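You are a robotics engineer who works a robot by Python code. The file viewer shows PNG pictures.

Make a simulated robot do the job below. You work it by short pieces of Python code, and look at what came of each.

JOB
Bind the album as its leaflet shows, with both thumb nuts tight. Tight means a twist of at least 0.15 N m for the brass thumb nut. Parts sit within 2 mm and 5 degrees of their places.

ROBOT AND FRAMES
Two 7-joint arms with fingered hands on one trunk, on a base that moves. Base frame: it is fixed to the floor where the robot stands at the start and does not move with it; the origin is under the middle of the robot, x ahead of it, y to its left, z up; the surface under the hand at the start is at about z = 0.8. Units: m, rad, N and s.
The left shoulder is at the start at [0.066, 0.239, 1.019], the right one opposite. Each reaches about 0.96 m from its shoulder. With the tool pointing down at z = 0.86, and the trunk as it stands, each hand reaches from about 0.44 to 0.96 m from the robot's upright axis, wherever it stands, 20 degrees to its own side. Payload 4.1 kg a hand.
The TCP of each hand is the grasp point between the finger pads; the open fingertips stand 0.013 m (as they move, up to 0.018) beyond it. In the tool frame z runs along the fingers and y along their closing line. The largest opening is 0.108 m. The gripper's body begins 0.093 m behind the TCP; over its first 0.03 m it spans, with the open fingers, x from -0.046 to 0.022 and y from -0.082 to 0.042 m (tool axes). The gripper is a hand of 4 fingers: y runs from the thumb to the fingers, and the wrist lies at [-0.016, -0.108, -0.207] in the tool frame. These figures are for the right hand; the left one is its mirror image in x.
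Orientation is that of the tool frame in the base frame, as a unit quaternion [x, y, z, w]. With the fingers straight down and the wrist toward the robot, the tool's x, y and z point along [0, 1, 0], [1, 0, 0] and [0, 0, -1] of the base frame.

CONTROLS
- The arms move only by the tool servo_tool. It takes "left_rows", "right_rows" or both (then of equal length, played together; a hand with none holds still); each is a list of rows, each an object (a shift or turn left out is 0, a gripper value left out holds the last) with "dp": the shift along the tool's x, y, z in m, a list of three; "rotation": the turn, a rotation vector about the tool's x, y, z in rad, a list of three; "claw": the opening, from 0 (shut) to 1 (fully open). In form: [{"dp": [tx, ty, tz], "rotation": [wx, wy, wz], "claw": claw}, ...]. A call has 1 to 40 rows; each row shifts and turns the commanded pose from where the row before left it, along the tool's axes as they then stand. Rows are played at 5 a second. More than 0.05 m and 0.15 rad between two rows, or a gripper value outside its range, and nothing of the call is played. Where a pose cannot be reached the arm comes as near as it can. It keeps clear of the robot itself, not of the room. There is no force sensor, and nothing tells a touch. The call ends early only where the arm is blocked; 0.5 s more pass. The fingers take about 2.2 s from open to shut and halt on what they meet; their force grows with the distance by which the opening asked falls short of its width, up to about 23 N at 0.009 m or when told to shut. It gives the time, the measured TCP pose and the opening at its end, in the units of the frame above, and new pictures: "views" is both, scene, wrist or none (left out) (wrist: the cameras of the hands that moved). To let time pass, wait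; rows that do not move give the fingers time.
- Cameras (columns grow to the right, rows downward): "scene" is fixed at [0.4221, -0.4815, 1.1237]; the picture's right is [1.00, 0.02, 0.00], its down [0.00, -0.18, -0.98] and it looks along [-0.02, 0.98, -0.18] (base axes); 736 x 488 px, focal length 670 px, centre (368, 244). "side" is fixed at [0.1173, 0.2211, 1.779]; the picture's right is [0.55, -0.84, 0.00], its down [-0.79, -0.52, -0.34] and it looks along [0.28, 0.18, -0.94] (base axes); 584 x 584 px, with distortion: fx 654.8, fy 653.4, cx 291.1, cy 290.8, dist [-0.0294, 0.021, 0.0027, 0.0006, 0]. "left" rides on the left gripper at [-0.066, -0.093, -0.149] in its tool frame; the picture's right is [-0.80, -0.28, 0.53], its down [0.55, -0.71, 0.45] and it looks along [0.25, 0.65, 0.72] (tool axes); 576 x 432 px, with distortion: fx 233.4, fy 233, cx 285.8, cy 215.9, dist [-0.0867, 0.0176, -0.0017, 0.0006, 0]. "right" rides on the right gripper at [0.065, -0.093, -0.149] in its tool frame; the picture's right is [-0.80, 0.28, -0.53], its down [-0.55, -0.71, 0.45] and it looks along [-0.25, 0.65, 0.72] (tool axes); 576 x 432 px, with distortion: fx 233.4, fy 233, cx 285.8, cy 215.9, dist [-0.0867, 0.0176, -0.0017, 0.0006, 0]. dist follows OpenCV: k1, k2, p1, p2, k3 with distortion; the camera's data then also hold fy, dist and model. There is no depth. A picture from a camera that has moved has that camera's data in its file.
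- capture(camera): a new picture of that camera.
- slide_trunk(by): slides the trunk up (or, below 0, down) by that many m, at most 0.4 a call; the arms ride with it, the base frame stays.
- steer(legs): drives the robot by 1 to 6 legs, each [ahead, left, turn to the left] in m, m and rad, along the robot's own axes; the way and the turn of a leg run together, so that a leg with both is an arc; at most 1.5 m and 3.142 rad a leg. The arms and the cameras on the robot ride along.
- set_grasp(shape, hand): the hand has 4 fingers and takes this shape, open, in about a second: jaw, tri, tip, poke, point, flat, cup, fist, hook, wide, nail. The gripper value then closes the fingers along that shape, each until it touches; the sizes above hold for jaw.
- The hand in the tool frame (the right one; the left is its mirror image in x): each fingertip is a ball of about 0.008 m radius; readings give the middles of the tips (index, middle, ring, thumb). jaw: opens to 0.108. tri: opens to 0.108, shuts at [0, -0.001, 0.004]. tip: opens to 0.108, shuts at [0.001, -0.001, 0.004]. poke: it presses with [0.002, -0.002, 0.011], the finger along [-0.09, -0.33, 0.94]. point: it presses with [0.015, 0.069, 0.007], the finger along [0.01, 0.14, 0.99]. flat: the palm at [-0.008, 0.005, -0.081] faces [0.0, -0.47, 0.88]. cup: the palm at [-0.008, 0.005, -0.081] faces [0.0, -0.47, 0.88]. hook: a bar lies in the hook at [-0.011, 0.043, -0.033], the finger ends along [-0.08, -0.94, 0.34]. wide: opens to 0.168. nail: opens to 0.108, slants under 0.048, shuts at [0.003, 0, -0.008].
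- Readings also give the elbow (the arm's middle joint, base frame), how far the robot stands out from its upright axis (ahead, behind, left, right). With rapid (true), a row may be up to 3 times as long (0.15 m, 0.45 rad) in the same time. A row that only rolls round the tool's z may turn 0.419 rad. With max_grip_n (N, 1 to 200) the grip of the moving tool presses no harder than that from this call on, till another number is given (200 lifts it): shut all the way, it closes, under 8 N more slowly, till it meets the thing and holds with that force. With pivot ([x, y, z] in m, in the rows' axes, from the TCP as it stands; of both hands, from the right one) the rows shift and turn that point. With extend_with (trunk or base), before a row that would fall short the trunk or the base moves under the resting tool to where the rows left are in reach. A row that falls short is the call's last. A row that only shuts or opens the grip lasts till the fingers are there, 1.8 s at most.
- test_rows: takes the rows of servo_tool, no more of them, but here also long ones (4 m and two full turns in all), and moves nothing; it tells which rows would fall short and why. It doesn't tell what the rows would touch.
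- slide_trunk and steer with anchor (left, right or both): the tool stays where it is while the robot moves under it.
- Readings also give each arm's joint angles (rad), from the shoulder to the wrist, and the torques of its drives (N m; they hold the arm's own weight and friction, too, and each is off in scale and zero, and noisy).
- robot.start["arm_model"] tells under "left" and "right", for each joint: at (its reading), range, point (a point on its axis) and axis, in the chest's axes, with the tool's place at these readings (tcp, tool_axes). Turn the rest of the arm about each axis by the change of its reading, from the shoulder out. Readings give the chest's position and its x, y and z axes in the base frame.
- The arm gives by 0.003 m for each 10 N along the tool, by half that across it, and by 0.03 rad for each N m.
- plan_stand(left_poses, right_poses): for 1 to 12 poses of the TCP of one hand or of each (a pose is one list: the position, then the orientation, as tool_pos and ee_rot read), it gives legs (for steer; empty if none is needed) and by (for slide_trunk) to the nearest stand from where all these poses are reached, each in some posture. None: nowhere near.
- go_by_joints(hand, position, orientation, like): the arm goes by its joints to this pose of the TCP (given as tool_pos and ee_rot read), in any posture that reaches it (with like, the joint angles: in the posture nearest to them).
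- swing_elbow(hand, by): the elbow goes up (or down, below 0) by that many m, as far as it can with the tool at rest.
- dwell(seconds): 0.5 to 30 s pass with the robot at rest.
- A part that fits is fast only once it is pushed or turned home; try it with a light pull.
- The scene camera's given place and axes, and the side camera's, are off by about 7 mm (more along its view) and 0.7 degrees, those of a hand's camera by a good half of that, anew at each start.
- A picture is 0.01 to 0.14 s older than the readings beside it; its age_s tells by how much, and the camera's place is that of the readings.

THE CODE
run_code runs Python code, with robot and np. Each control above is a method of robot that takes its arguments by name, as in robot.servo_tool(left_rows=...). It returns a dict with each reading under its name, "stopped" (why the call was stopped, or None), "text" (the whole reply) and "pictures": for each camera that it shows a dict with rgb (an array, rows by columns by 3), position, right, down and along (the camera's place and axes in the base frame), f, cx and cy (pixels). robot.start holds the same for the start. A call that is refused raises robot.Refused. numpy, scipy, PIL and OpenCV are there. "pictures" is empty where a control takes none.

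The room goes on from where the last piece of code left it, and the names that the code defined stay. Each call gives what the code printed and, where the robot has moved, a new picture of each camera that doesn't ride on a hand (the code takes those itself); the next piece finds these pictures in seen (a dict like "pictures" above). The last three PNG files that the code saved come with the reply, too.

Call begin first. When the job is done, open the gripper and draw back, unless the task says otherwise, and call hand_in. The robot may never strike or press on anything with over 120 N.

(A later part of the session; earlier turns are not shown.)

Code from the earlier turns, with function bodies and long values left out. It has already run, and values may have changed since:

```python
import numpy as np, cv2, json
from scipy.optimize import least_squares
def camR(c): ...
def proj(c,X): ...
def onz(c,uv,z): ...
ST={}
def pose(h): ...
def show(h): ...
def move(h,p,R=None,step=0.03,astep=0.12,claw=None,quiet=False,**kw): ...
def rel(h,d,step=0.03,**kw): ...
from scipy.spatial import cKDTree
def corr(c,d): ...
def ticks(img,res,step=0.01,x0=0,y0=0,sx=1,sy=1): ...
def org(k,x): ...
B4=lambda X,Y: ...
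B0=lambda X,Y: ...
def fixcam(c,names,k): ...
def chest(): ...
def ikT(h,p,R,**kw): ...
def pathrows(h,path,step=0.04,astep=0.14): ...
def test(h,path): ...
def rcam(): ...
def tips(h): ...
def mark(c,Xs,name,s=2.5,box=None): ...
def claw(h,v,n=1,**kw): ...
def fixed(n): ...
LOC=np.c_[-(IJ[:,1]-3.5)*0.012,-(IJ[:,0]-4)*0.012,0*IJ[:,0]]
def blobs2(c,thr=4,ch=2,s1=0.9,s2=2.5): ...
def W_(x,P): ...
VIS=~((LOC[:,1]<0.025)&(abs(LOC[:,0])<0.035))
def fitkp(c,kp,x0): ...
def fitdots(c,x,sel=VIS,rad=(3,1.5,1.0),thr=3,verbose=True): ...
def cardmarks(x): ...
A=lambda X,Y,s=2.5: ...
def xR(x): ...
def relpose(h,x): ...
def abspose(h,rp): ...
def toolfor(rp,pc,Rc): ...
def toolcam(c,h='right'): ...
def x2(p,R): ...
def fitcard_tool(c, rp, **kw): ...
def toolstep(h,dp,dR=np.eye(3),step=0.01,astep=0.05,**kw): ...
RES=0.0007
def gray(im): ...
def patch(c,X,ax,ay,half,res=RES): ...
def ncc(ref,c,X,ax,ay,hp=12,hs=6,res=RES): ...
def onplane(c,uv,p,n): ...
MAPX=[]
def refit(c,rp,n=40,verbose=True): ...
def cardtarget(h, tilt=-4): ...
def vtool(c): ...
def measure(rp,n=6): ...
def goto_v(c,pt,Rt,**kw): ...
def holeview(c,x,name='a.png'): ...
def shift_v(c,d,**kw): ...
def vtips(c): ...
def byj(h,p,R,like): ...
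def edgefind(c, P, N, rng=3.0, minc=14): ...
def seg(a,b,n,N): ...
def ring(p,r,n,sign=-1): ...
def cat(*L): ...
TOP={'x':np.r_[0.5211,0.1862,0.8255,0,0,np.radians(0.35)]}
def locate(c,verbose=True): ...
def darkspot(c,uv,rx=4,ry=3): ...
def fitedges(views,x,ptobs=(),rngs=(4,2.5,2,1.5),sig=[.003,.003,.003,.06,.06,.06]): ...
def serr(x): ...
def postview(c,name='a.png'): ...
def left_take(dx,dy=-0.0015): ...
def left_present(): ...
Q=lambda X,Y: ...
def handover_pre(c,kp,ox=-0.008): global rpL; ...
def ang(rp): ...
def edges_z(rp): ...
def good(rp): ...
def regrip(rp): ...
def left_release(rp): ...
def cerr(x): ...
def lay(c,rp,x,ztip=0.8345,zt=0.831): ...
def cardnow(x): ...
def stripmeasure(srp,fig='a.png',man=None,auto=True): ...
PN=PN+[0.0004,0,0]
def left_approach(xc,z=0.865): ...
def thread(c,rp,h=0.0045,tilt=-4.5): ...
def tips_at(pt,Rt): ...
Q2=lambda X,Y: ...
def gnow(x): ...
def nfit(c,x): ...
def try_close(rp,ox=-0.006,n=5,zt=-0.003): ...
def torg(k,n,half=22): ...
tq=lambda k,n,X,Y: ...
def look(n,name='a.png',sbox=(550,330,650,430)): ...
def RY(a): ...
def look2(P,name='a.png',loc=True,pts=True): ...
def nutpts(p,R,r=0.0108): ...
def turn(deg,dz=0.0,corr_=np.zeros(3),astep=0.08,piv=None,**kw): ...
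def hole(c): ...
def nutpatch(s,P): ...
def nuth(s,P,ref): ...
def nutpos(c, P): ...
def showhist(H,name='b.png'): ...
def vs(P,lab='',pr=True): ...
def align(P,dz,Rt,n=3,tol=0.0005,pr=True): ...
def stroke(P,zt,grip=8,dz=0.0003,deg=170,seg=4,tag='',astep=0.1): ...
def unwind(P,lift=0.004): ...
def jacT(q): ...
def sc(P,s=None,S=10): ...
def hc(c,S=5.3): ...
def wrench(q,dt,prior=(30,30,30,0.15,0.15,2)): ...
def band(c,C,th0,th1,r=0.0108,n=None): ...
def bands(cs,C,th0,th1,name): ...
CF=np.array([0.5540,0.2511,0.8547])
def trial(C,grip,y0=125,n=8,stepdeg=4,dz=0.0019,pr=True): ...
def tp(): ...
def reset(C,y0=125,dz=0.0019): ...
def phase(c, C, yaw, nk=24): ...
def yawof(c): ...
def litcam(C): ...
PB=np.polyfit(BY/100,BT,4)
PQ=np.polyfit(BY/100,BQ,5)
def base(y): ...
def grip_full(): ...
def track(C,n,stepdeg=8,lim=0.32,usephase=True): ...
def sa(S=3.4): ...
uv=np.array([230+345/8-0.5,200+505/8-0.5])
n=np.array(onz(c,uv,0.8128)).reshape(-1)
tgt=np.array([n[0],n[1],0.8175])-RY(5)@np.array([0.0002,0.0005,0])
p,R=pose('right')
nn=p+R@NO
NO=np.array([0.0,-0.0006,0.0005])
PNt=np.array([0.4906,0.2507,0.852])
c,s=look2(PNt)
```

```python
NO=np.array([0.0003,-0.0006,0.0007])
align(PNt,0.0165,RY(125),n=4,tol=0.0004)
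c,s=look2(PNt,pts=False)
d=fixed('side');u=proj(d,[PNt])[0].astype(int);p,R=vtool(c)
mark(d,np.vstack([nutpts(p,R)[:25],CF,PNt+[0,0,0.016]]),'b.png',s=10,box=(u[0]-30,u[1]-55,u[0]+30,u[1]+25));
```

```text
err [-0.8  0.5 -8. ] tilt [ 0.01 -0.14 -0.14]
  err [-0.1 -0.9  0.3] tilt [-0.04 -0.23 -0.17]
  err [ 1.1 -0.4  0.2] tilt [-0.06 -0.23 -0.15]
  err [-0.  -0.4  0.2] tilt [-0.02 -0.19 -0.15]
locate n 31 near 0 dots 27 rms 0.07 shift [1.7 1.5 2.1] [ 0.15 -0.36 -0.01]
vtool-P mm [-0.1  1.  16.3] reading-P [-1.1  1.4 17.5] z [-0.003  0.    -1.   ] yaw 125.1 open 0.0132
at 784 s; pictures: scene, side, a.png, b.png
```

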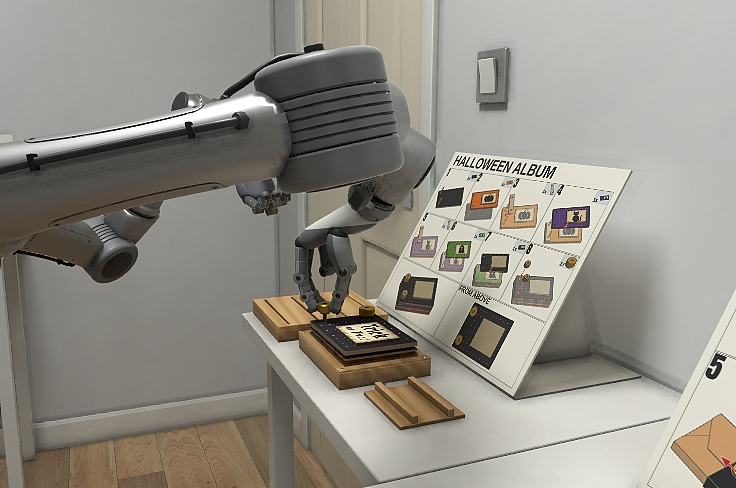

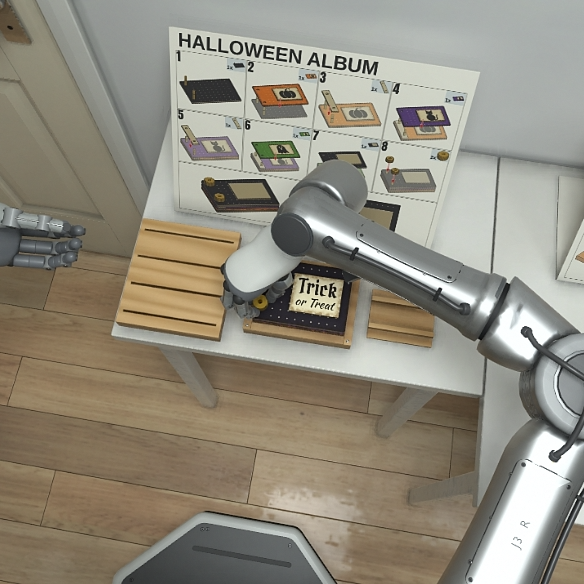

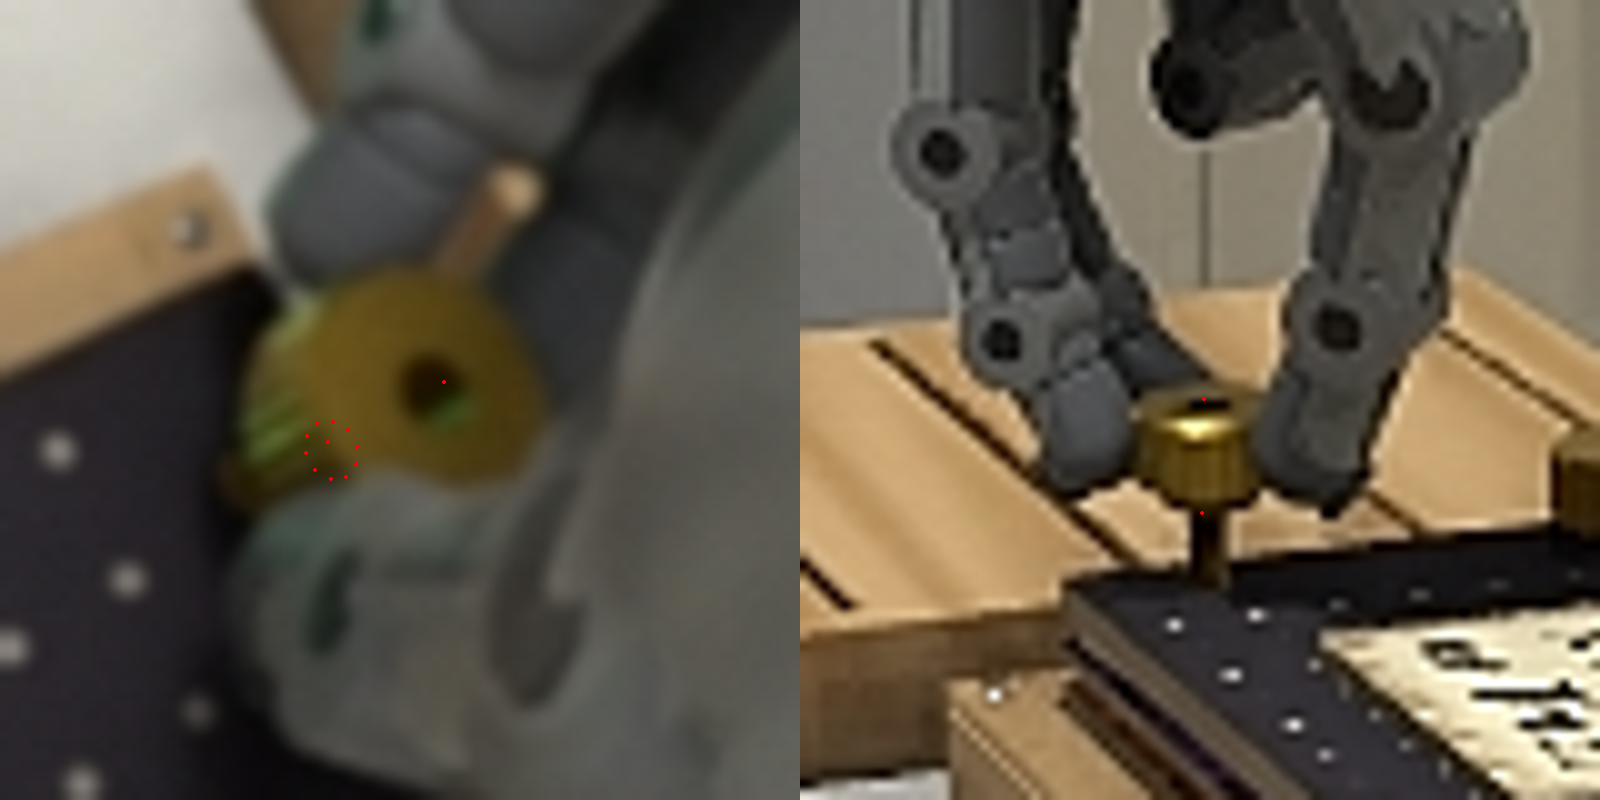

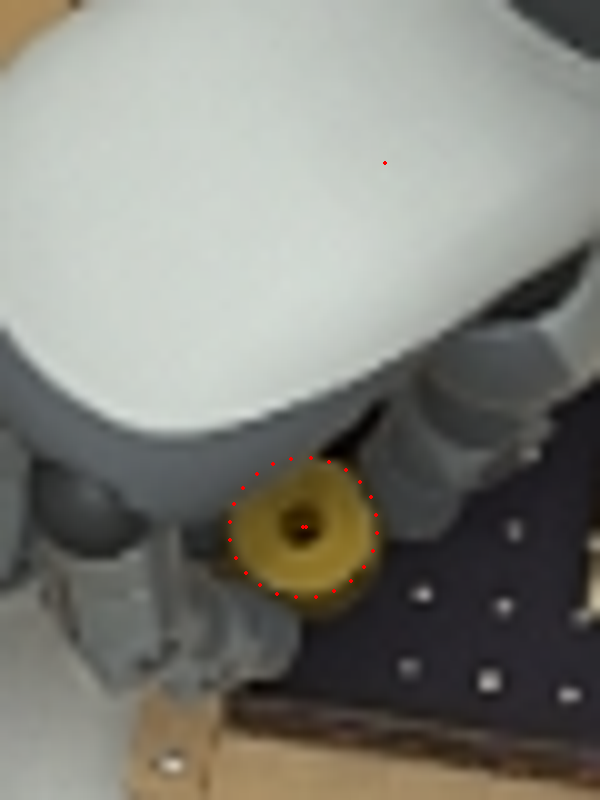

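```python
c,p,R=vs(PNt)
shift_v(c,[0.0001,-0.0003,-0.002],step=0.001)
for i in range(7):
    c,p,R=vs(PNt,str(i)); h=hole(c); print('    hole',h)
    if h[0]>284.3: break
    e=PNt-(p+R@NO);e[2]=0
    toolstep('right',R.T@e*(0.5 if i<2 else 0)+np.array([0,0,0.0013]),step=0.0007)
c,p,R=vs(PNt,'end');print(hole(c))
c,s=look2(PNt,pts=False)
```

```text
v [ 0.   0.4 15.6] yaw 125.1 op 0.0132 tq [24.01  8.76  8.84 -2.08 -0.31  0.43  0.01] tipx [10.  -8.9 -0.8]
0 v [-0.2 -0.2 14.2] yaw 125.1 op 0.0132 tq [23.87  8.44  8.7  -2.4  -0.43  0.38 -0.07] tipx [10.  -8.9 -0.8]
    hole [283.14 258.46]
1 v [-1.5 -0.9 12.2] yaw 125.0 op 0.0132 tq [24.14  9.76  8.79 -1.84 -0.44  0.58 -0.05] tipx [10.  -8.9 -0.8]
    hole [283.06 258.5 ]
2 v [ 0.3 -0.4 11.3] yaw 125.3 op 0.0132 tq [24.57  8.75  9.13 -2.75 -0.75  0.82 -0.12] tipx [10.  -8.9 -0.8]
    hole [283.01 258.42]
3 v [ 0.4 -0.5  9.4] yaw 125.3 op 0.0132 tq [24.06  9.25  8.81 -2.61 -0.94  0.88 -0.17] tipx [10.  -8.9 -0.8]
    hole [283.06 258.25]
4 v [ 0.2 -0.7  8.6] yaw 125.3 op 0.0131 tq [23.95  9.92  9.02 -2.97 -1.09  1.03 -0.2 ] tipx [10.  -8.9 -0.8]
    hole [282.63 257.93]
5 v [-0.2 -0.7  7.1] yaw 125.3 op 0.0132 tq [24.37  9.78  9.09 -3.02 -1.07  0.96 -0.17] tipx [10.  -8.9 -0.8]
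    hole [282.47 257.9 ]
6 v [-0.2 -0.6  6.7] yaw 125.4 op 0.0132 tq [23.49  9.92  8.57 -2.73 -1.04  0.85 -0.17] tipx [ 9.5 -8.9 -0.8]
    hole [282.74 257.94]
end v [-1.5 -0.5  5.9] yaw 125.0 op 0.0132 tq [22.6   8.46  8.17 -2.57 -1.09  0.76 -0.19] tipx [ 9.5 -8.9 -0.8]
[282.96 257.74]
locate n 4 near 0 dots 0 rms 0.09 shift [0.2 1.2 0.5] [ 0.05 -0.   -0.09]
vtool-P mm [-1.6  0.2  6.6] reading-P [-0.5  1.4  7.2] z [-0.001  0.007 -1.   ] yaw 125.0 open 0.0132
at 792 s; pictures: scene, side, a.png
```

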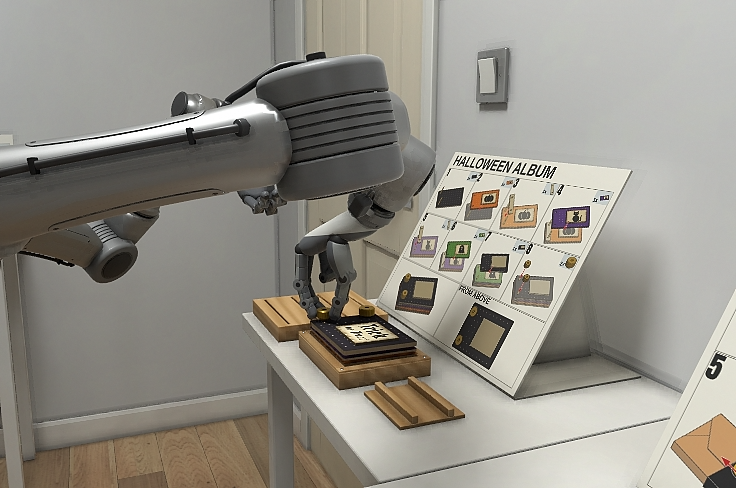

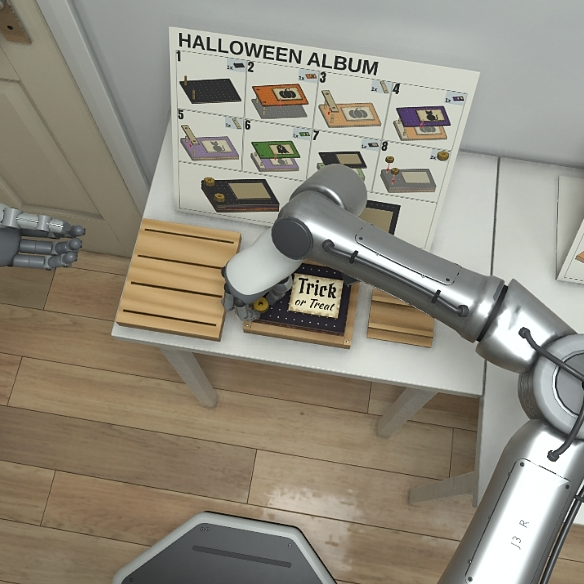

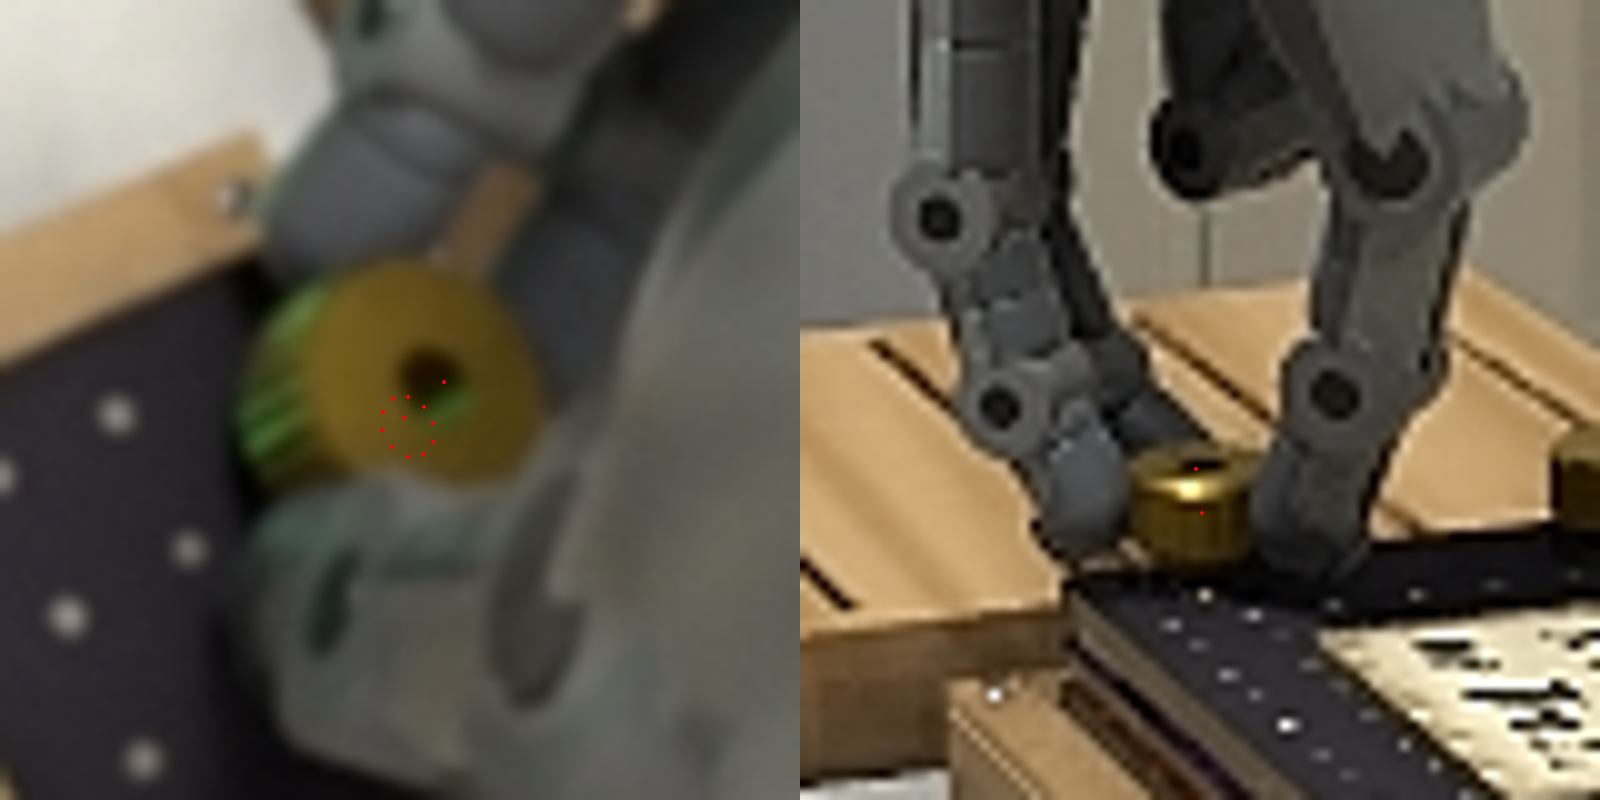

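```python
def locate(c,verbose=True):
    c0=c;b=blobs2(c,3);t=cKDTree(b)
    if TOP['x'] is not None:
        # coarse start: best common image shift of the cover's dots
        Pd=W_(TOP['x'],LOC[VIS]);U=proj(c,Pd);best=(0,None)
        for du in np.arange(-4,4.1,0.5):
            for dv in np.arange(-4,4.1,0.5):
                d,i=t.query(U+[du,dv]);sc_=np.exp(-d**2/1.5).sum()-0.01*(du*du+dv*dv)
                if sc_>best[0]: best=(sc_,(du,dv))
        sh=np.array(best[1]) if best[0]>4 else np.zeros(2)
    for it in range(4):
        Xs=[];uv=[];w=[]
        for X,ax,ay,pt,res,hp in MAPX:
            m=ncc(pt,c,X,ax,ay,hp=hp,hs=6 if it==0 else 3,res=res)
            if m and m[0]>0.86: Xs.append(X);uv.append(m[1]);w.append(1 if res==RES else 2.5)
        nd=0
        if TOP['x'] is not None:
            d,i=t.query(proj(c,Pd)+(sh if it==0 else 0));ok=d<(2.0,1.5,1.0,0.8)[it];nd=ok.sum()
            Xs+=list(Pd[ok]);uv+=list(b[i[ok]]);w+=[1.01]*nd
        if len(Xs)<4: print('locate: too few');return c0
        Xs=np.array(Xs);uv=np.array(uv);w=np.array(w)
        def f(d): return np.r_[((proj(corr(c0,d),Xs)-uv)*w[:,None]).ravel()/0.3,d[:3]/0.001,d[3:]/0.003]
        r=least_squares(f,np.zeros(6),loss='soft_l1',x_scale=1e-3);c=corr(c0,r.x)
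    if verbose: print('locate n',len(Xs),'near',(w>2).sum(),'dots',nd,'rms',round(np.median(abs(r.fun[:-6]))*0.3,2),'shift',(camR(c)@r.x[:3]*1e3).round(1),np.degrees(r.x[3:]).round(2))
    return c
locate(rcam())
toolstep('right',np.array([0.001,0,0.0006]),step=0.0006)
c,p,R=vs(PNt,'eased')
for k in range(4):
    turn(42.5,0.0001,astep=0.1)
    c,p,R=vs(PNt,'turn'); print('    ',tp())
c,s=look2(PNt,pts=False)
```

```text
locate n 30 near 0 dots 26 rms 0.13 shift [2.5 1.7 1.6] [ 0.24 -0.42 -0.21]
eased v [-0.7 -0.7  6.3] yaw 125.3 op 0.0133 tq [22.47  9.13  7.56 -1.7  -0.63  0.11 -0.02] tipx [ 9.5 -8.9 -0.8]
turn v [-0.3 -0.5  5.8] yaw 83.0 op 0.0135 tq [20.16  7.27  6.97 -3.09 -1.15  0.53 -0.03] tipx [ 9.5 -8.9 -0.8]
     [[9.5, 13.0, 4.4], [-8.9, 12.5, 4.2], [-0.8, -17.6, 3.5]]
turn v [ 0.4 -1.   4.6] yaw 40.0 op 0.0128 tq [17.93  7.47  6.18 -2.71 -0.96 -0.63 -0.16] tipx [  9.5 -10.3   0.3]
     [[9.5, 13.0, 4.4], [-10.3, 12.1, 3.9], [0.3, -18.2, 2.9]]
turn v [-0.2 -0.4  5. ] yaw -2.9 op 0.0125 tq [18.69  5.44  6.56 -2.22 -0.98 -0.02  0.01] tipx [  9.5 -10.3  -0.8]
     [[9.5, 13.0, 4.4], [-10.3, 12.1, 3.9], [-0.8, -17.4, 2.9]]
turn v [ 0.2 -0.9  5.1] yaw -45.0 op 0.0139 tq [20.26 10.18  6.28 -3.72 -1.6  -0.66  0.02] tipx [  9.7 -10.3  -0.8]
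     [[9.7, 11.4, 4.2], [-10.3, 12.1, 3.9], [-0.8, -17.4, 2.9]]
locate n 42 near 1 dots 9 rms 0.07 shift [-0.4 -0.5  1.5] [ 0.    0.04 -0.08]
vtool-P mm [ 0.4 -1.6  5.8] reading-P [ 0.5 -1.   4.9] z [-0.001  0.001 -1.   ] yaw -45.0 open 0.0139
at 801 s; pictures: scene, side, a.png
```

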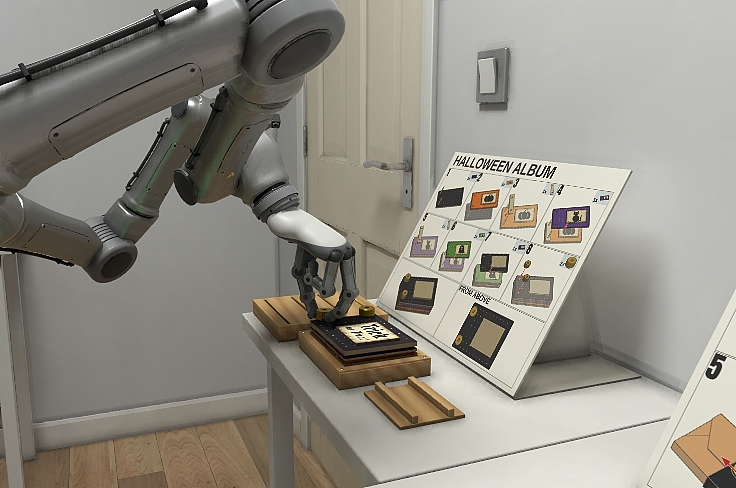

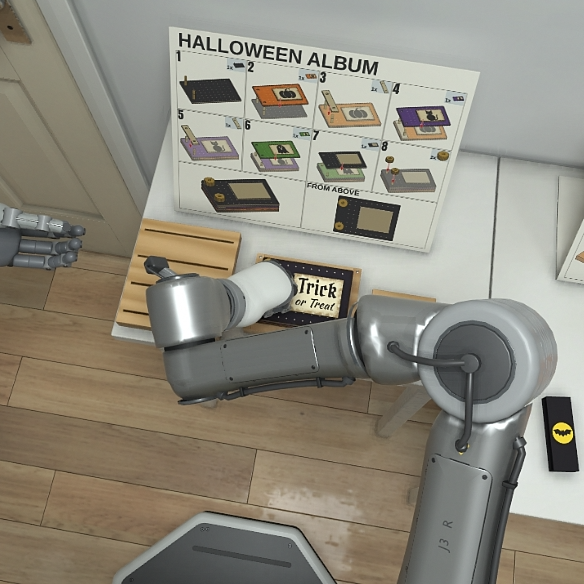

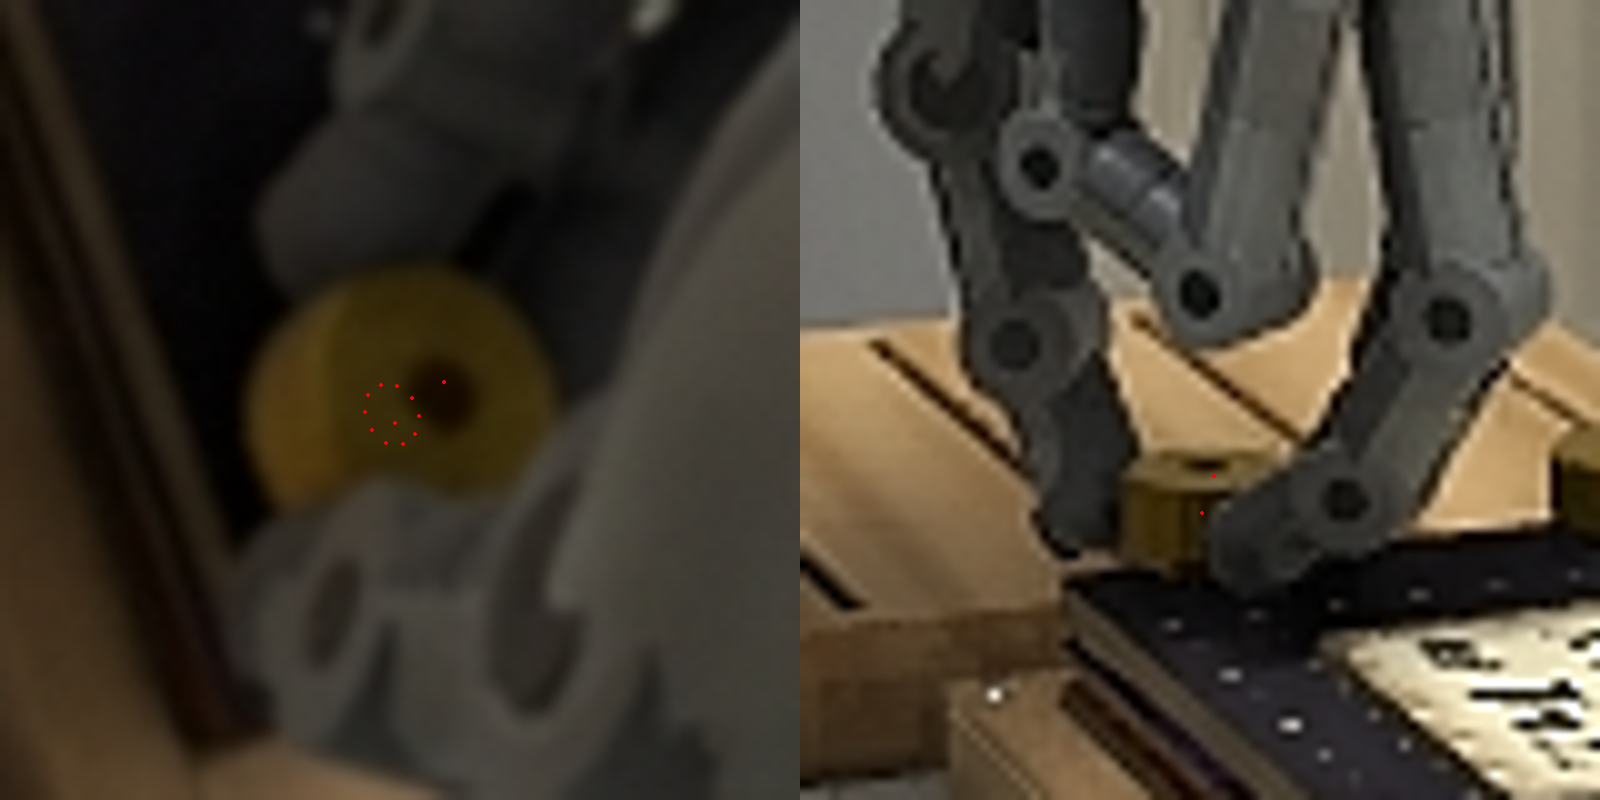

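```python
toolstep('right',np.array([0,0,-0.0015]),step=0.0008)
NO=np.array([0.0003,0.0005,0.0005])
c=unwind(PNt,0.003)
PBF,PQF=PB.copy(),PQ.copy()
s=fixed('scene'); HN=[nutpatch(s,PNt)]
c,s=look2(PNt,pts=False)
BASE=[]
for k in range(21):
    turn(8,0,astep=0.145)
    p,R=pose('right');BASE.append((np.degrees(np.arctan2(R[1,1],R[0,1])),np.array(ST['right_joint angles']),np.array(ST['right_joint torques'])))
BY=np.array([b[0] for b in BASE]);BT=np.array([b[2] for b in BASE]);BQ=np.array([b[1] for b in BASE])
PBN=np.polyfit(BY/100,BT,4);PQN=np.polyfit(BY/100,BQ,5);PB,PQ=PBN,PQN
print('resid',(BT-np.array([base(y)[0] for y in BY])).std(0).round(3))
p,R=pose('right'); turn(np.degrees(np.arctan2(R[1,1],R[0,1]))-125,0,astep=0.14)
vs(PNt,'back');
```

```text
back v [ 0.4 -1.9  7.9] yaw 125.2 op 0.0299 tq [24.57  8.36  8.75 -1.93 -0.31  0.41  0.02] tipx [10.3 -9.7 -2.6]
locate n 29 near 0 dots 25 rms 0.08 shift [1.9 1.8 0.9] [ 0.22 -0.26 -0.11]
vtool-P mm [ 0.9 -2.1  8.4] reading-P [ 0.6 -0.1  7.8] z [ 0.001  0.005 -1.   ] yaw 125.2 open 0.0299
resid [0.222 0.571 0.326 0.262 0.072 0.067 0.028]
back v [ 1.  -1.7  8.8] yaw 125.3 op 0.0299 tq [24.6   8.53  8.76 -2.06 -0.34  0.31  0.04] tipx [10.3 -9.7 -2.6]
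at 827 s; pictures: scene, side, a.png
```

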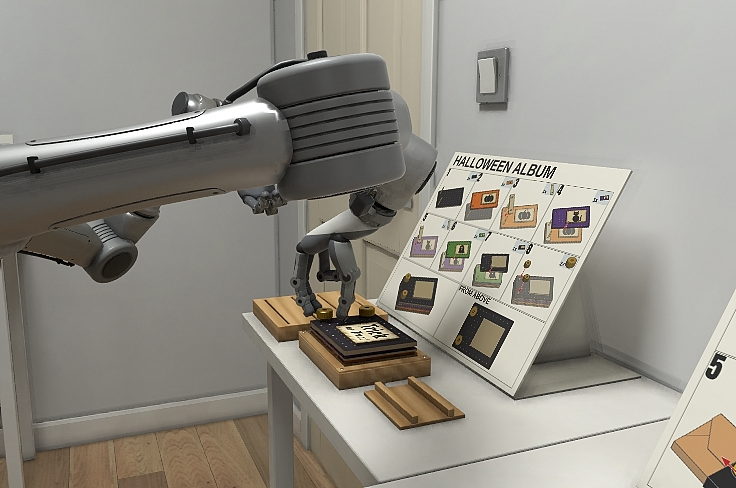

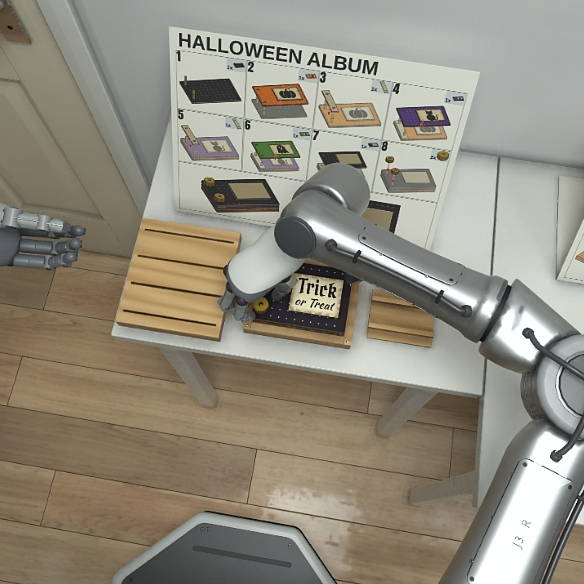

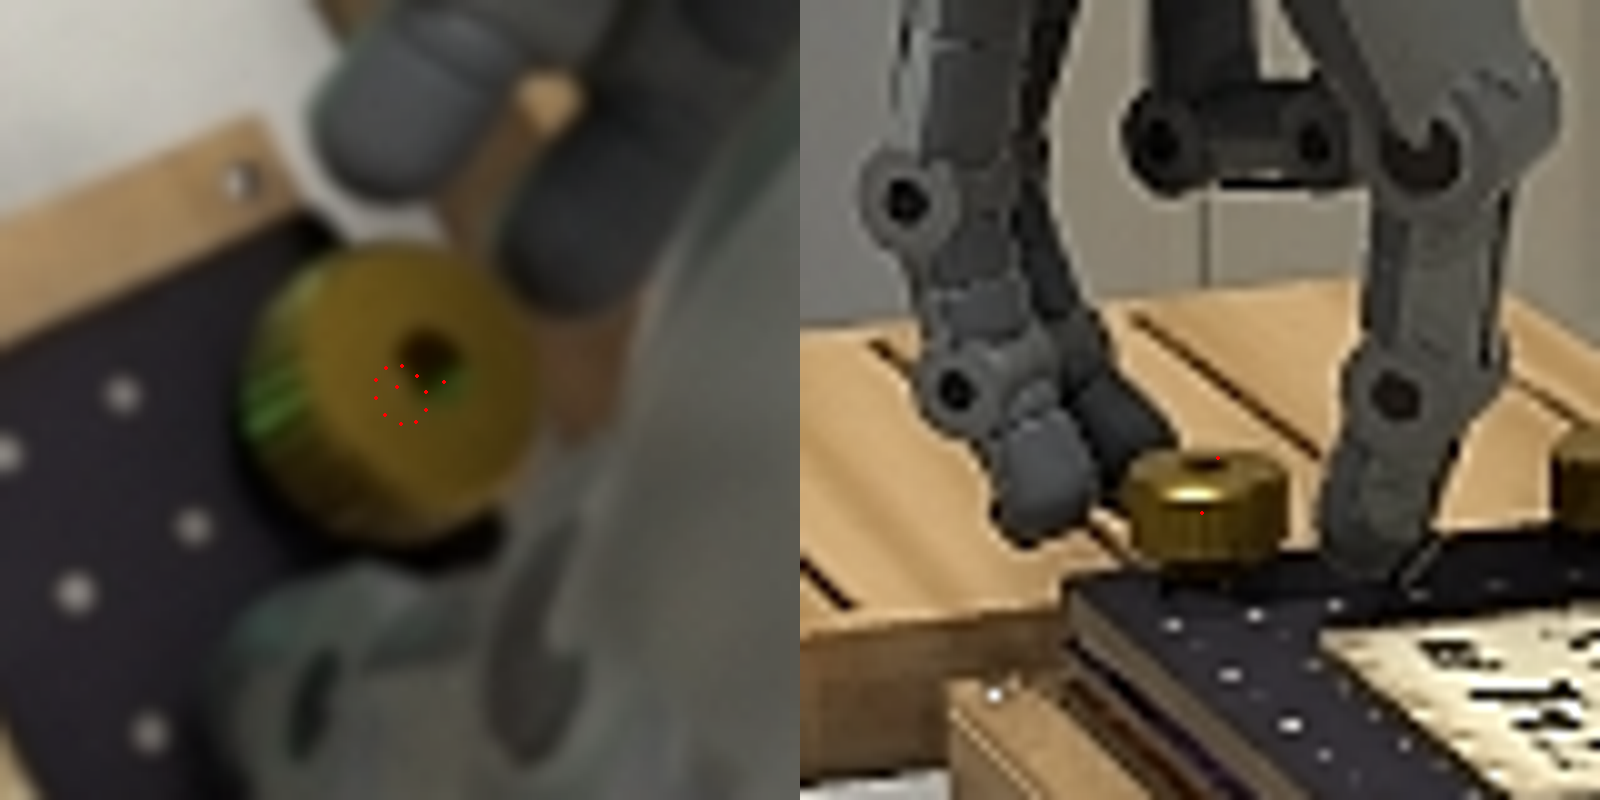

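```python
def W_now():
    p,R=pose('right');y=np.degrees(np.arctan2(R[1,1],R[0,1]));bt,bq=base(y)
    return y,wrench(np.array(ST['right_joint angles']),np.array(ST['right_joint torques'])-bt)[0]
def stroke(P,zt,grip=9,deg=168,seg=6,dz=0.0):
    align(P,zt,RY(125),n=3,tol=0.0004,pr=False)
    claw('right',0.0,3,max_grip_n=5);claw('right',0.0,2,max_grip_n=grip)
    y,w=W_now();print('grip W',w.round(2),ST['right_opening'],tp())
    for k in range(seg):
        r=turn(deg/seg,dz/seg,astep=0.125)
        y,w=W_now();print(' yaw %.0f W'%y,w.round(2),ST['right_opening'],tp())
        if r.get('stopped') or ST['right_opening']<0.0105 or np.linalg.norm(w[:2])>8: print('  halt');return False
    return True
for k in range(3):
    ok=stroke(PNt,0.0055-0.0003*k,dz=0.0003)
    unwind(PNt,0.003); HN.append(nutpatch(fixed('scene'),PNt))
    if not ok: break
showhist(HN)
```

```text
grip W [-1.3   1.69  3.36 -0.07  0.05  0.1 ] 0.012 [[10.5, 15.3, 5.0], [-9.5, 14.6, 4.2], [-0.2, -15.9, 3.6]]
 yaw 96 W [ 2.91 -0.36 -0.97  0.02 -0.   -0.06] 0.0122 [[10.5, 15.3, 5.0], [-9.7, 12.8, 4.2], [-0.2, -15.9, 3.6]]
 yaw 69 W [-0.86  4.27  1.63 -0.05 -0.02  0.28] 0.0129 [[10.5, 15.3, 5.0], [-9.7, 12.8, 4.2], [0.2, -16.4, 3.5]]
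 yaw 40 W [ 1.79  1.84 -1.49 -0.03 -0.05  0.03] 0.0125 [[10.5, 15.3, 5.0], [-9.4, 12.5, 3.3], [0.2, -16.4, 3.5]]
 yaw 13 W [ 4.    2.89  0.28 -0.05  0.07  0.03] 0.0126 [[10.2, 13.9, 4.7], [-10.0, 12.8, 4.9], [0.2, -16.4, 3.5]]
 yaw -15 W [ 5.36  0.99  1.3  -0.09 -0.07  0.03] 0.013 [[9.1, 14.4, 4.8], [-10.0, 12.8, 4.9], [0.2, -16.4, 3.5]]
 yaw -44 W [ 5.43 -0.05  0.28 -0.05  0.    0.06] 0.0126 [[9.9, 14.6, 5.3], [-9.4, 14.5, 3.7], [0.2, -16.4, 3.5]]
back v [-1.6 -1.2  7. ] yaw 125.4 op 0.0316 tq [24.42  8.22  8.85 -2.01 -0.41  0.34 -0.01] tipx [ 8.8 -8.3 -1.9]
grip W [-2.41 -0.23  2.55 -0.06  0.03  0.13] 0.0138 [[10.9, 14.4, 5.4], [-9.8, 13.3, 4.1], [0.1, -16.7, 2.7]]
 yaw 97 W [-0.29  0.59 -1.41  0.12 -0.12  0.06] 0.0137 [[10.9, 14.4, 5.4], [-8.6, 13.5, 3.7], [0.1, -16.7, 2.7]]
 yaw 69 W [-2.18  0.25 -0.56 -0.08  0.03  0.06] 0.0139 [[10.1, 13.4, 4.9], [-9.9, 13.0, 3.5], [0.1, -16.7, 2.7]]
 yaw 41 W [ 1.02  0.99 -1.13  0.05  0.04 -0.02] 0.0139 [[9.1, 13.8, 5.1], [-9.2, 12.8, 3.5], [0.1, -16.7, 2.7]]
 yaw 13 W [ 4.01  2.28  0.21 -0.01 -0.06 -0.01] 0.0129 [[10.1, 12.5, 4.8], [-9.2, 12.8, 3.5], [0.1, -16.7, 2.7]]
 yaw -15 W [ 5.06  0.01  1.2  -0.12 -0.04  0.09] 0.013 [[10.1, 12.5, 4.8], [-9.2, 12.8, 3.5], [0.1, -16.7, 2.7]]
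 yaw -43 W [ 5.16 -0.95  1.02  0.01  0.15  0.03] 0.013 [[10.1, 12.5, 4.8], [-9.5, 13.3, 3.7], [0.1, -16.7, 2.7]]
back v [-0.1 -0.   7.6] yaw 125.3 op 0.0316 tq [24.51  8.28  8.77 -1.82 -0.37  0.5   0.01] tipx [ 9.6 -8.5 -1.5]
grip W [-1.2   0.73  2.   -0.04 -0.01  0.15] 0.0168 [[8.8, 16.6, 4.3], [-10.3, 12.9, 4.2], [0.1, -16.4, 3.3]]
 yaw 97 W [ 1.97  0.69 -0.95  0.09 -0.03  0.07] 0.0155 [[8.9, 15.9, 3.5], [-9.0, 11.0, 3.3], [0.1, -16.4, 3.3]]
 yaw 68 W [ 0.92  1.61  0.71 -0.14  0.11  0.05] 0.0156 [[8.9, 15.9, 3.5], [-9.0, 11.0, 3.3], [0.1, -16.4, 3.3]]
 yaw 40 W [ 3.7   3.96 -0.21 -0.04 -0.12  0.1 ] 0.0146 [[7.9, 15.1, 4.6], [-9.9, 11.1, 3.5], [0.0, -16.9, 3.0]]
 yaw 13 W [ 4.38  3.43  0.69 -0.06 -0.06  0.02] 0.015 [[7.9, 15.1, 4.6], [-9.0, 11.8, 4.3], [0.0, -16.9, 3.0]]
 yaw -15 W [ 6.99  2.59  1.63 -0.24  0.05  0.08] 0.0162 [[10.0, 14.5, 4.1], [-9.0, 11.8, 4.3], [0.0, -16.9, 3.0]]
 yaw -43 W [ 7.15  2.39 -0.16 -0.09  0.09  0.02] 0.0149 [[10.0, 14.5, 4.1], [-9.0, 11.8, 4.3], [0.0, -16.9, 3.0]]
back v [-0.1 -0.8  7.1] yaw 125.1 op 0.0329 tq [24.62  8.7   8.78 -2.13 -0.38  0.3   0.02] tipx [ 10.2 -10.4  -2. ]
at 885 s; pictures: scene, side, b.png
```

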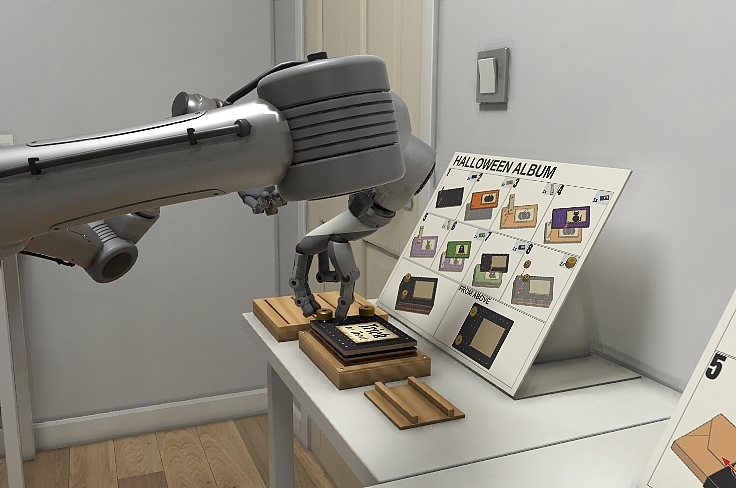

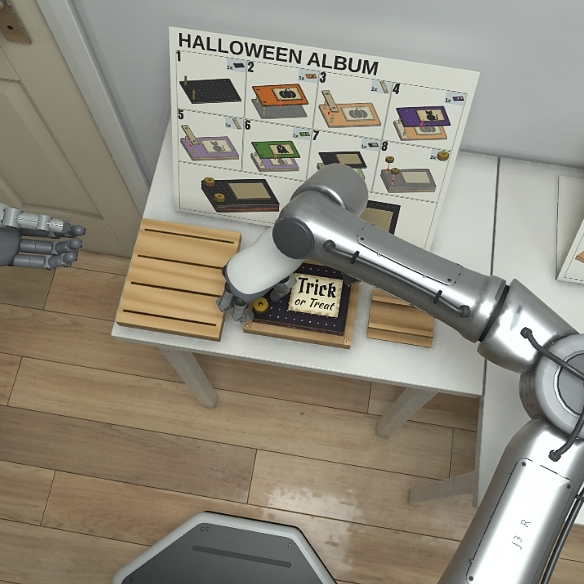

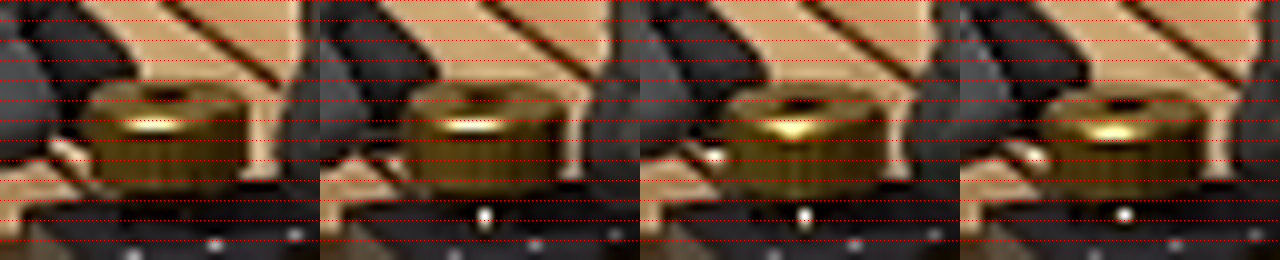

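```python
def stroke(P,zt,grip=9,deg=168,seg=6,dz=0.0):
    align(P,zt,RY(125),n=3,tol=0.0004,pr=False)
    claw('right',0.0,3,max_grip_n=5);claw('right',0.0,2,max_grip_n=grip)
    y,w=W_now();print('grip W',w.round(2),ST['right_opening'],tp())
    w=np.zeros(6);M=[]
    for k in range(seg):
        cr=-np.r_[np.clip(w[:2],-5,5),0]*0.00018
        r=turn(deg/seg,dz/seg,cr,astep=0.125)
        y,w=W_now();M.append(w[5]);print(' yaw %.0f W'%y,w.round(2),ST['right_opening'],tp())
        if r.get('stopped') or ST['right_opening']<0.0108 or np.linalg.norm(w[:2])>8: print('  halt');return False
    print('  mean twist %.3f'%np.mean(M))
    return True
for k in range(3):
    ok=stroke(PNt,0.0047-0.0001*k,dz=0.0002,grip=10)
    unwind(PNt,0.003); HN.append(nutpatch(fixed('scene'),PNt))
    if not ok: break
showhist(HN)
```

```text
grip W [-2.15  1.4   3.   -0.1   0.06  0.08] 0.0147 [[10.2, 14.9, 4.1], [-10.4, 12.0, 3.8], [-0.3, -17.1, 2.8]]
 yaw 97 W [ 0.71  1.48 -1.13  0.05  0.02 -0.09] 0.0136 [[10.2, 14.9, 4.1], [-10.4, 12.0, 3.8], [-0.3, -17.1, 2.8]]
 yaw 69 W [-1.36  1.66 -0.4  -0.1   0.04  0.07] 0.0147 [[10.5, 14.4, 3.8], [-10.4, 12.0, 3.8], [-0.3, -17.1, 2.8]]
 yaw 41 W [ 2.14  2.22 -1.72  0.01  0.04 -0.06] 0.0156 [[10.5, 14.4, 3.8], [-10.4, 12.0, 3.8], [-0.3, -17.1, 2.8]]
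 yaw 13 W [ 1.04  2.73 -1.02 -0.1  -0.03 -0.04] 0.0147 [[10.5, 14.4, 3.8], [-10.4, 12.0, 3.8], [-0.3, -17.1, 2.8]]
 yaw -15 W [ 1.81  2.13 -0.48 -0.08 -0.03  0.07] 0.0149 [[10.5, 14.4, 3.8], [-10.4, 12.0, 3.8], [-0.3, -17.1, 2.8]]
 yaw -43 W [ 1.71 -0.14 -0.38 -0.05 -0.02  0.09] 0.0146 [[10.5, 14.4, 3.8], [-9.6, 13.1, 5.4], [-0.3, -17.1, 2.8]]
  mean twist 0.007
back v [-1.3 -1.4  6.8] yaw 125.4 op 0.0335 tq [24.4   8.8   8.66 -2.06 -0.29  0.32  0.03] tipx [ 9.8 -9.  -1. ]
grip W [-1.55  0.69  3.21 -0.13  0.09  0.01] 0.017 [[9.2, 16.7, 4.0], [-10.4, 14.3, 4.0], [-0.1, -16.8, 2.7]]
 yaw 97 W [ 3.1   0.18 -1.75  0.04 -0.03 -0.01] 0.016 [[8.2, 15.4, 3.8], [-10.4, 12.7, 4.0], [-0.1, -16.8, 2.7]]
 yaw 69 W [-0.15  1.6   0.59 -0.08  0.04  0.09] 0.0152 [[8.2, 15.4, 3.8], [-8.9, 12.2, 3.1], [-0.1, -16.8, 2.7]]
 yaw 41 W [ 3.32  3.61 -0.31 -0.07 -0.05  0.11] 0.016 [[10.3, 15.1, 3.3], [-8.9, 12.2, 3.1], [-0.1, -16.8, 2.7]]
 yaw 13 W [ 4.57  3.75  0.67 -0.05 -0.06  0.  ] 0.0146 [[10.3, 15.1, 3.3], [-8.9, 12.2, 3.1], [-0.1, -16.8, 2.7]]
 yaw -15 W [ 4.7   1.45  0.44 -0.08 -0.06  0.07] 0.016 [[10.3, 15.1, 3.3], [-8.6, 12.6, 3.1], [-0.1, -16.8, 2.7]]
 yaw -43 W [ 2.66  2.17 -2.03 -0.04  0.02  0.09] 0.0168 [[9.2, 14.5, 4.0], [-10.3, 12.9, 3.0], [-0.1, -16.8, 2.7]]
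  mean twist 0.058
back v [-1.  -3.6  7.1] yaw 125.0 op 0.032 tq [23.83  9.65  8.92 -1.74 -0.24  0.48  0.03] tipx [ 9.2 -9.7 -1.3]
grip W [-1.83  0.11  1.46 -0.11  0.06  0.05] 0.0169 [[9.4, 15.7, 4.1], [-9.5, 11.9, 3.8], [-0.1, -16.8, 2.7]]
 yaw 97 W [ 1.81 -0.26 -2.87  0.04 -0.07  0.01] 0.0154 [[9.0, 14.8, 4.0], [-9.5, 11.9, 3.8], [-0.1, -16.8, 2.7]]
 yaw 69 W [-1.03  3.55  1.36 -0.06  0.04  0.11] 0.0156 [[10.4, 15.0, 2.9], [-9.5, 11.9, 3.8], [-0.2, -17.9, 3.3]]
 yaw 41 W [ 2.51  1.72 -1.1  -0.01 -0.04  0.09] 0.0148 [[10.1, 14.6, 2.3], [-10.3, 12.5, 5.1], [0.4, -17.1, 3.2]]
 yaw 13 W [ 2.14  1.13  0.48 -0.07  0.01 -0.03] 0.0146 [[10.0, 14.8, 3.6], [-10.3, 12.5, 5.1], [0.4, -17.1, 3.2]]
 yaw -15 W [ 3.09  1.44  0.39 -0.04 -0.09  0.03] 0.0152 [[9.2, 15.1, 3.2], [-8.8, 11.9, 5.0], [0.4, -17.1, 3.2]]
 yaw -43 W [ 2.42  0.4  -0.41 -0.04 -0.02  0.06] 0.0153 [[9.3, 15.0, 4.1], [-8.8, 11.9, 5.0], [0.4, -17.1, 3.2]]
  mean twist 0.043
back v [-0.2 -2.5  7.5] yaw 125.3 op 0.0312 tq [24.54  8.35  8.79 -2.13 -0.39  0.45  0.03] tipx [ 9.9 -9.3 -0.8]
at 943 s; pictures: scene, side, b.png
```

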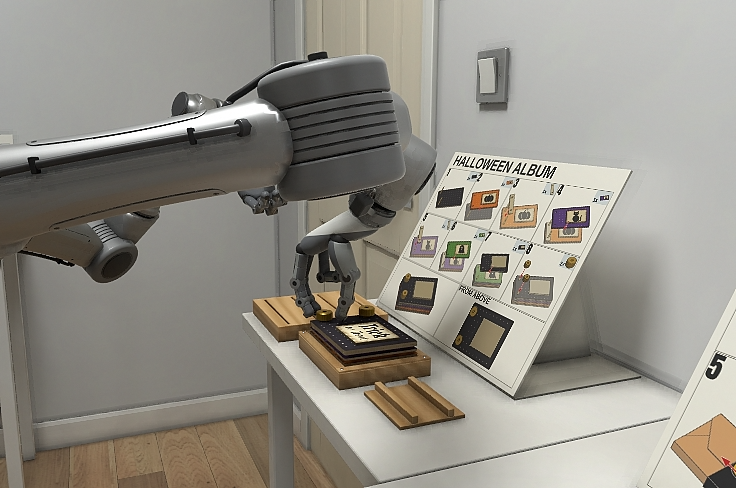

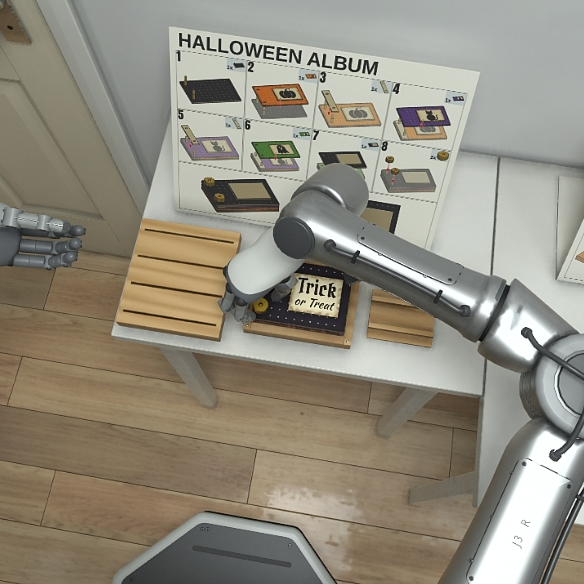

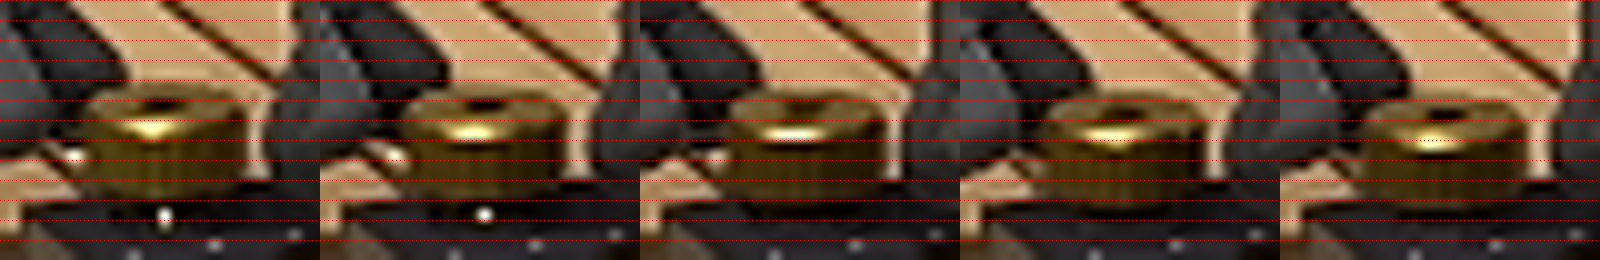

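```python
ok=stroke(PNt,0.0048,dz=0.0,grip=14,seg=8)
unwind(PNt,0.003); HN.append(nutpatch(fixed('scene'),PNt))
showhist(HN)
c,s=look2(PNt,pts=False)
```

```text
grip W [-0.72 -0.14  2.7  -0.1   0.01  0.09] 0.0148 [[9.1, 15.2, 4.3], [-9.1, 12.4, 3.9], [0.5, -17.0, 1.8]]
 yaw 104 W [ 1.05  1.57  2.03  0.12 -0.01  0.01] 0.0141 [[10.1, 14.0, 5.1], [-9.7, 11.2, 2.5], [0.5, -17.0, 1.8]]
 yaw 83 W [ 1.59 -0.22 -0.36  0.05 -0.08  0.15] 0.0131 [[10.1, 14.8, 4.9], [-10.6, 11.1, 4.4], [-0.3, -16.0, 3.0]]
 yaw 62 W [ 1.05  1.35  1.17 -0.01  0.11  0.01] 0.0135 [[10.1, 14.8, 4.9], [-10.6, 11.1, 4.4], [0.6, -17.4, 2.5]]
 yaw 41 W [ 2.66  3.3   0.87 -0.   -0.07  0.04] 0.0142 [[9.4, 15.1, 4.2], [-9.9, 11.6, 2.8], [0.6, -17.4, 2.5]]
 yaw 20 W [ 3.69  2.85  0.74  0.   -0.07  0.1 ] 0.0135 [[9.9, 14.1, 5.0], [-9.6, 11.1, 4.1], [0.6, -17.4, 2.5]]
 yaw -1 W [ 2.66  1.18 -0.48 -0.04  0.04 -0.03] 0.0138 [[9.9, 14.1, 5.0], [-9.6, 11.1, 4.1], [0.6, -17.4, 2.5]]
 yaw -22 W [ 5.08  1.95  1.26 -0.12 -0.05  0.07] 0.0131 [[9.1, 13.6, 4.3], [-9.0, 9.1, 3.8], [-0.4, -16.6, 2.1]]
 yaw -43 W [ 1.68  1.9  -1.04 -0.05  0.    0.12] 0.0119 [[9.7, 13.0, 4.9], [-10.0, 9.0, 3.3], [-0.2, -15.1, 3.1]]
  mean twist 0.058
back v [-0.2 -3.3  6.4] yaw 125.2 op 0.0322 tq [24.42  8.53  8.75 -1.79 -0.4   0.51  0.01] tipx [ 9.4 -9.8 -2.2]
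locate n 28 near 0 dots 24 rms 0.13 shift [1.2 0.2 1.6] [ 0.19 -0.21 -0.12]
vtool-P mm [ 0.3 -3.5  6.9] reading-P [ 1.3 -1.3  7. ] z [-0.001  0.    -1.   ] yaw 125.2 open 0.0322
at 963 s; pictures: scene, side, b.png, a.png
```

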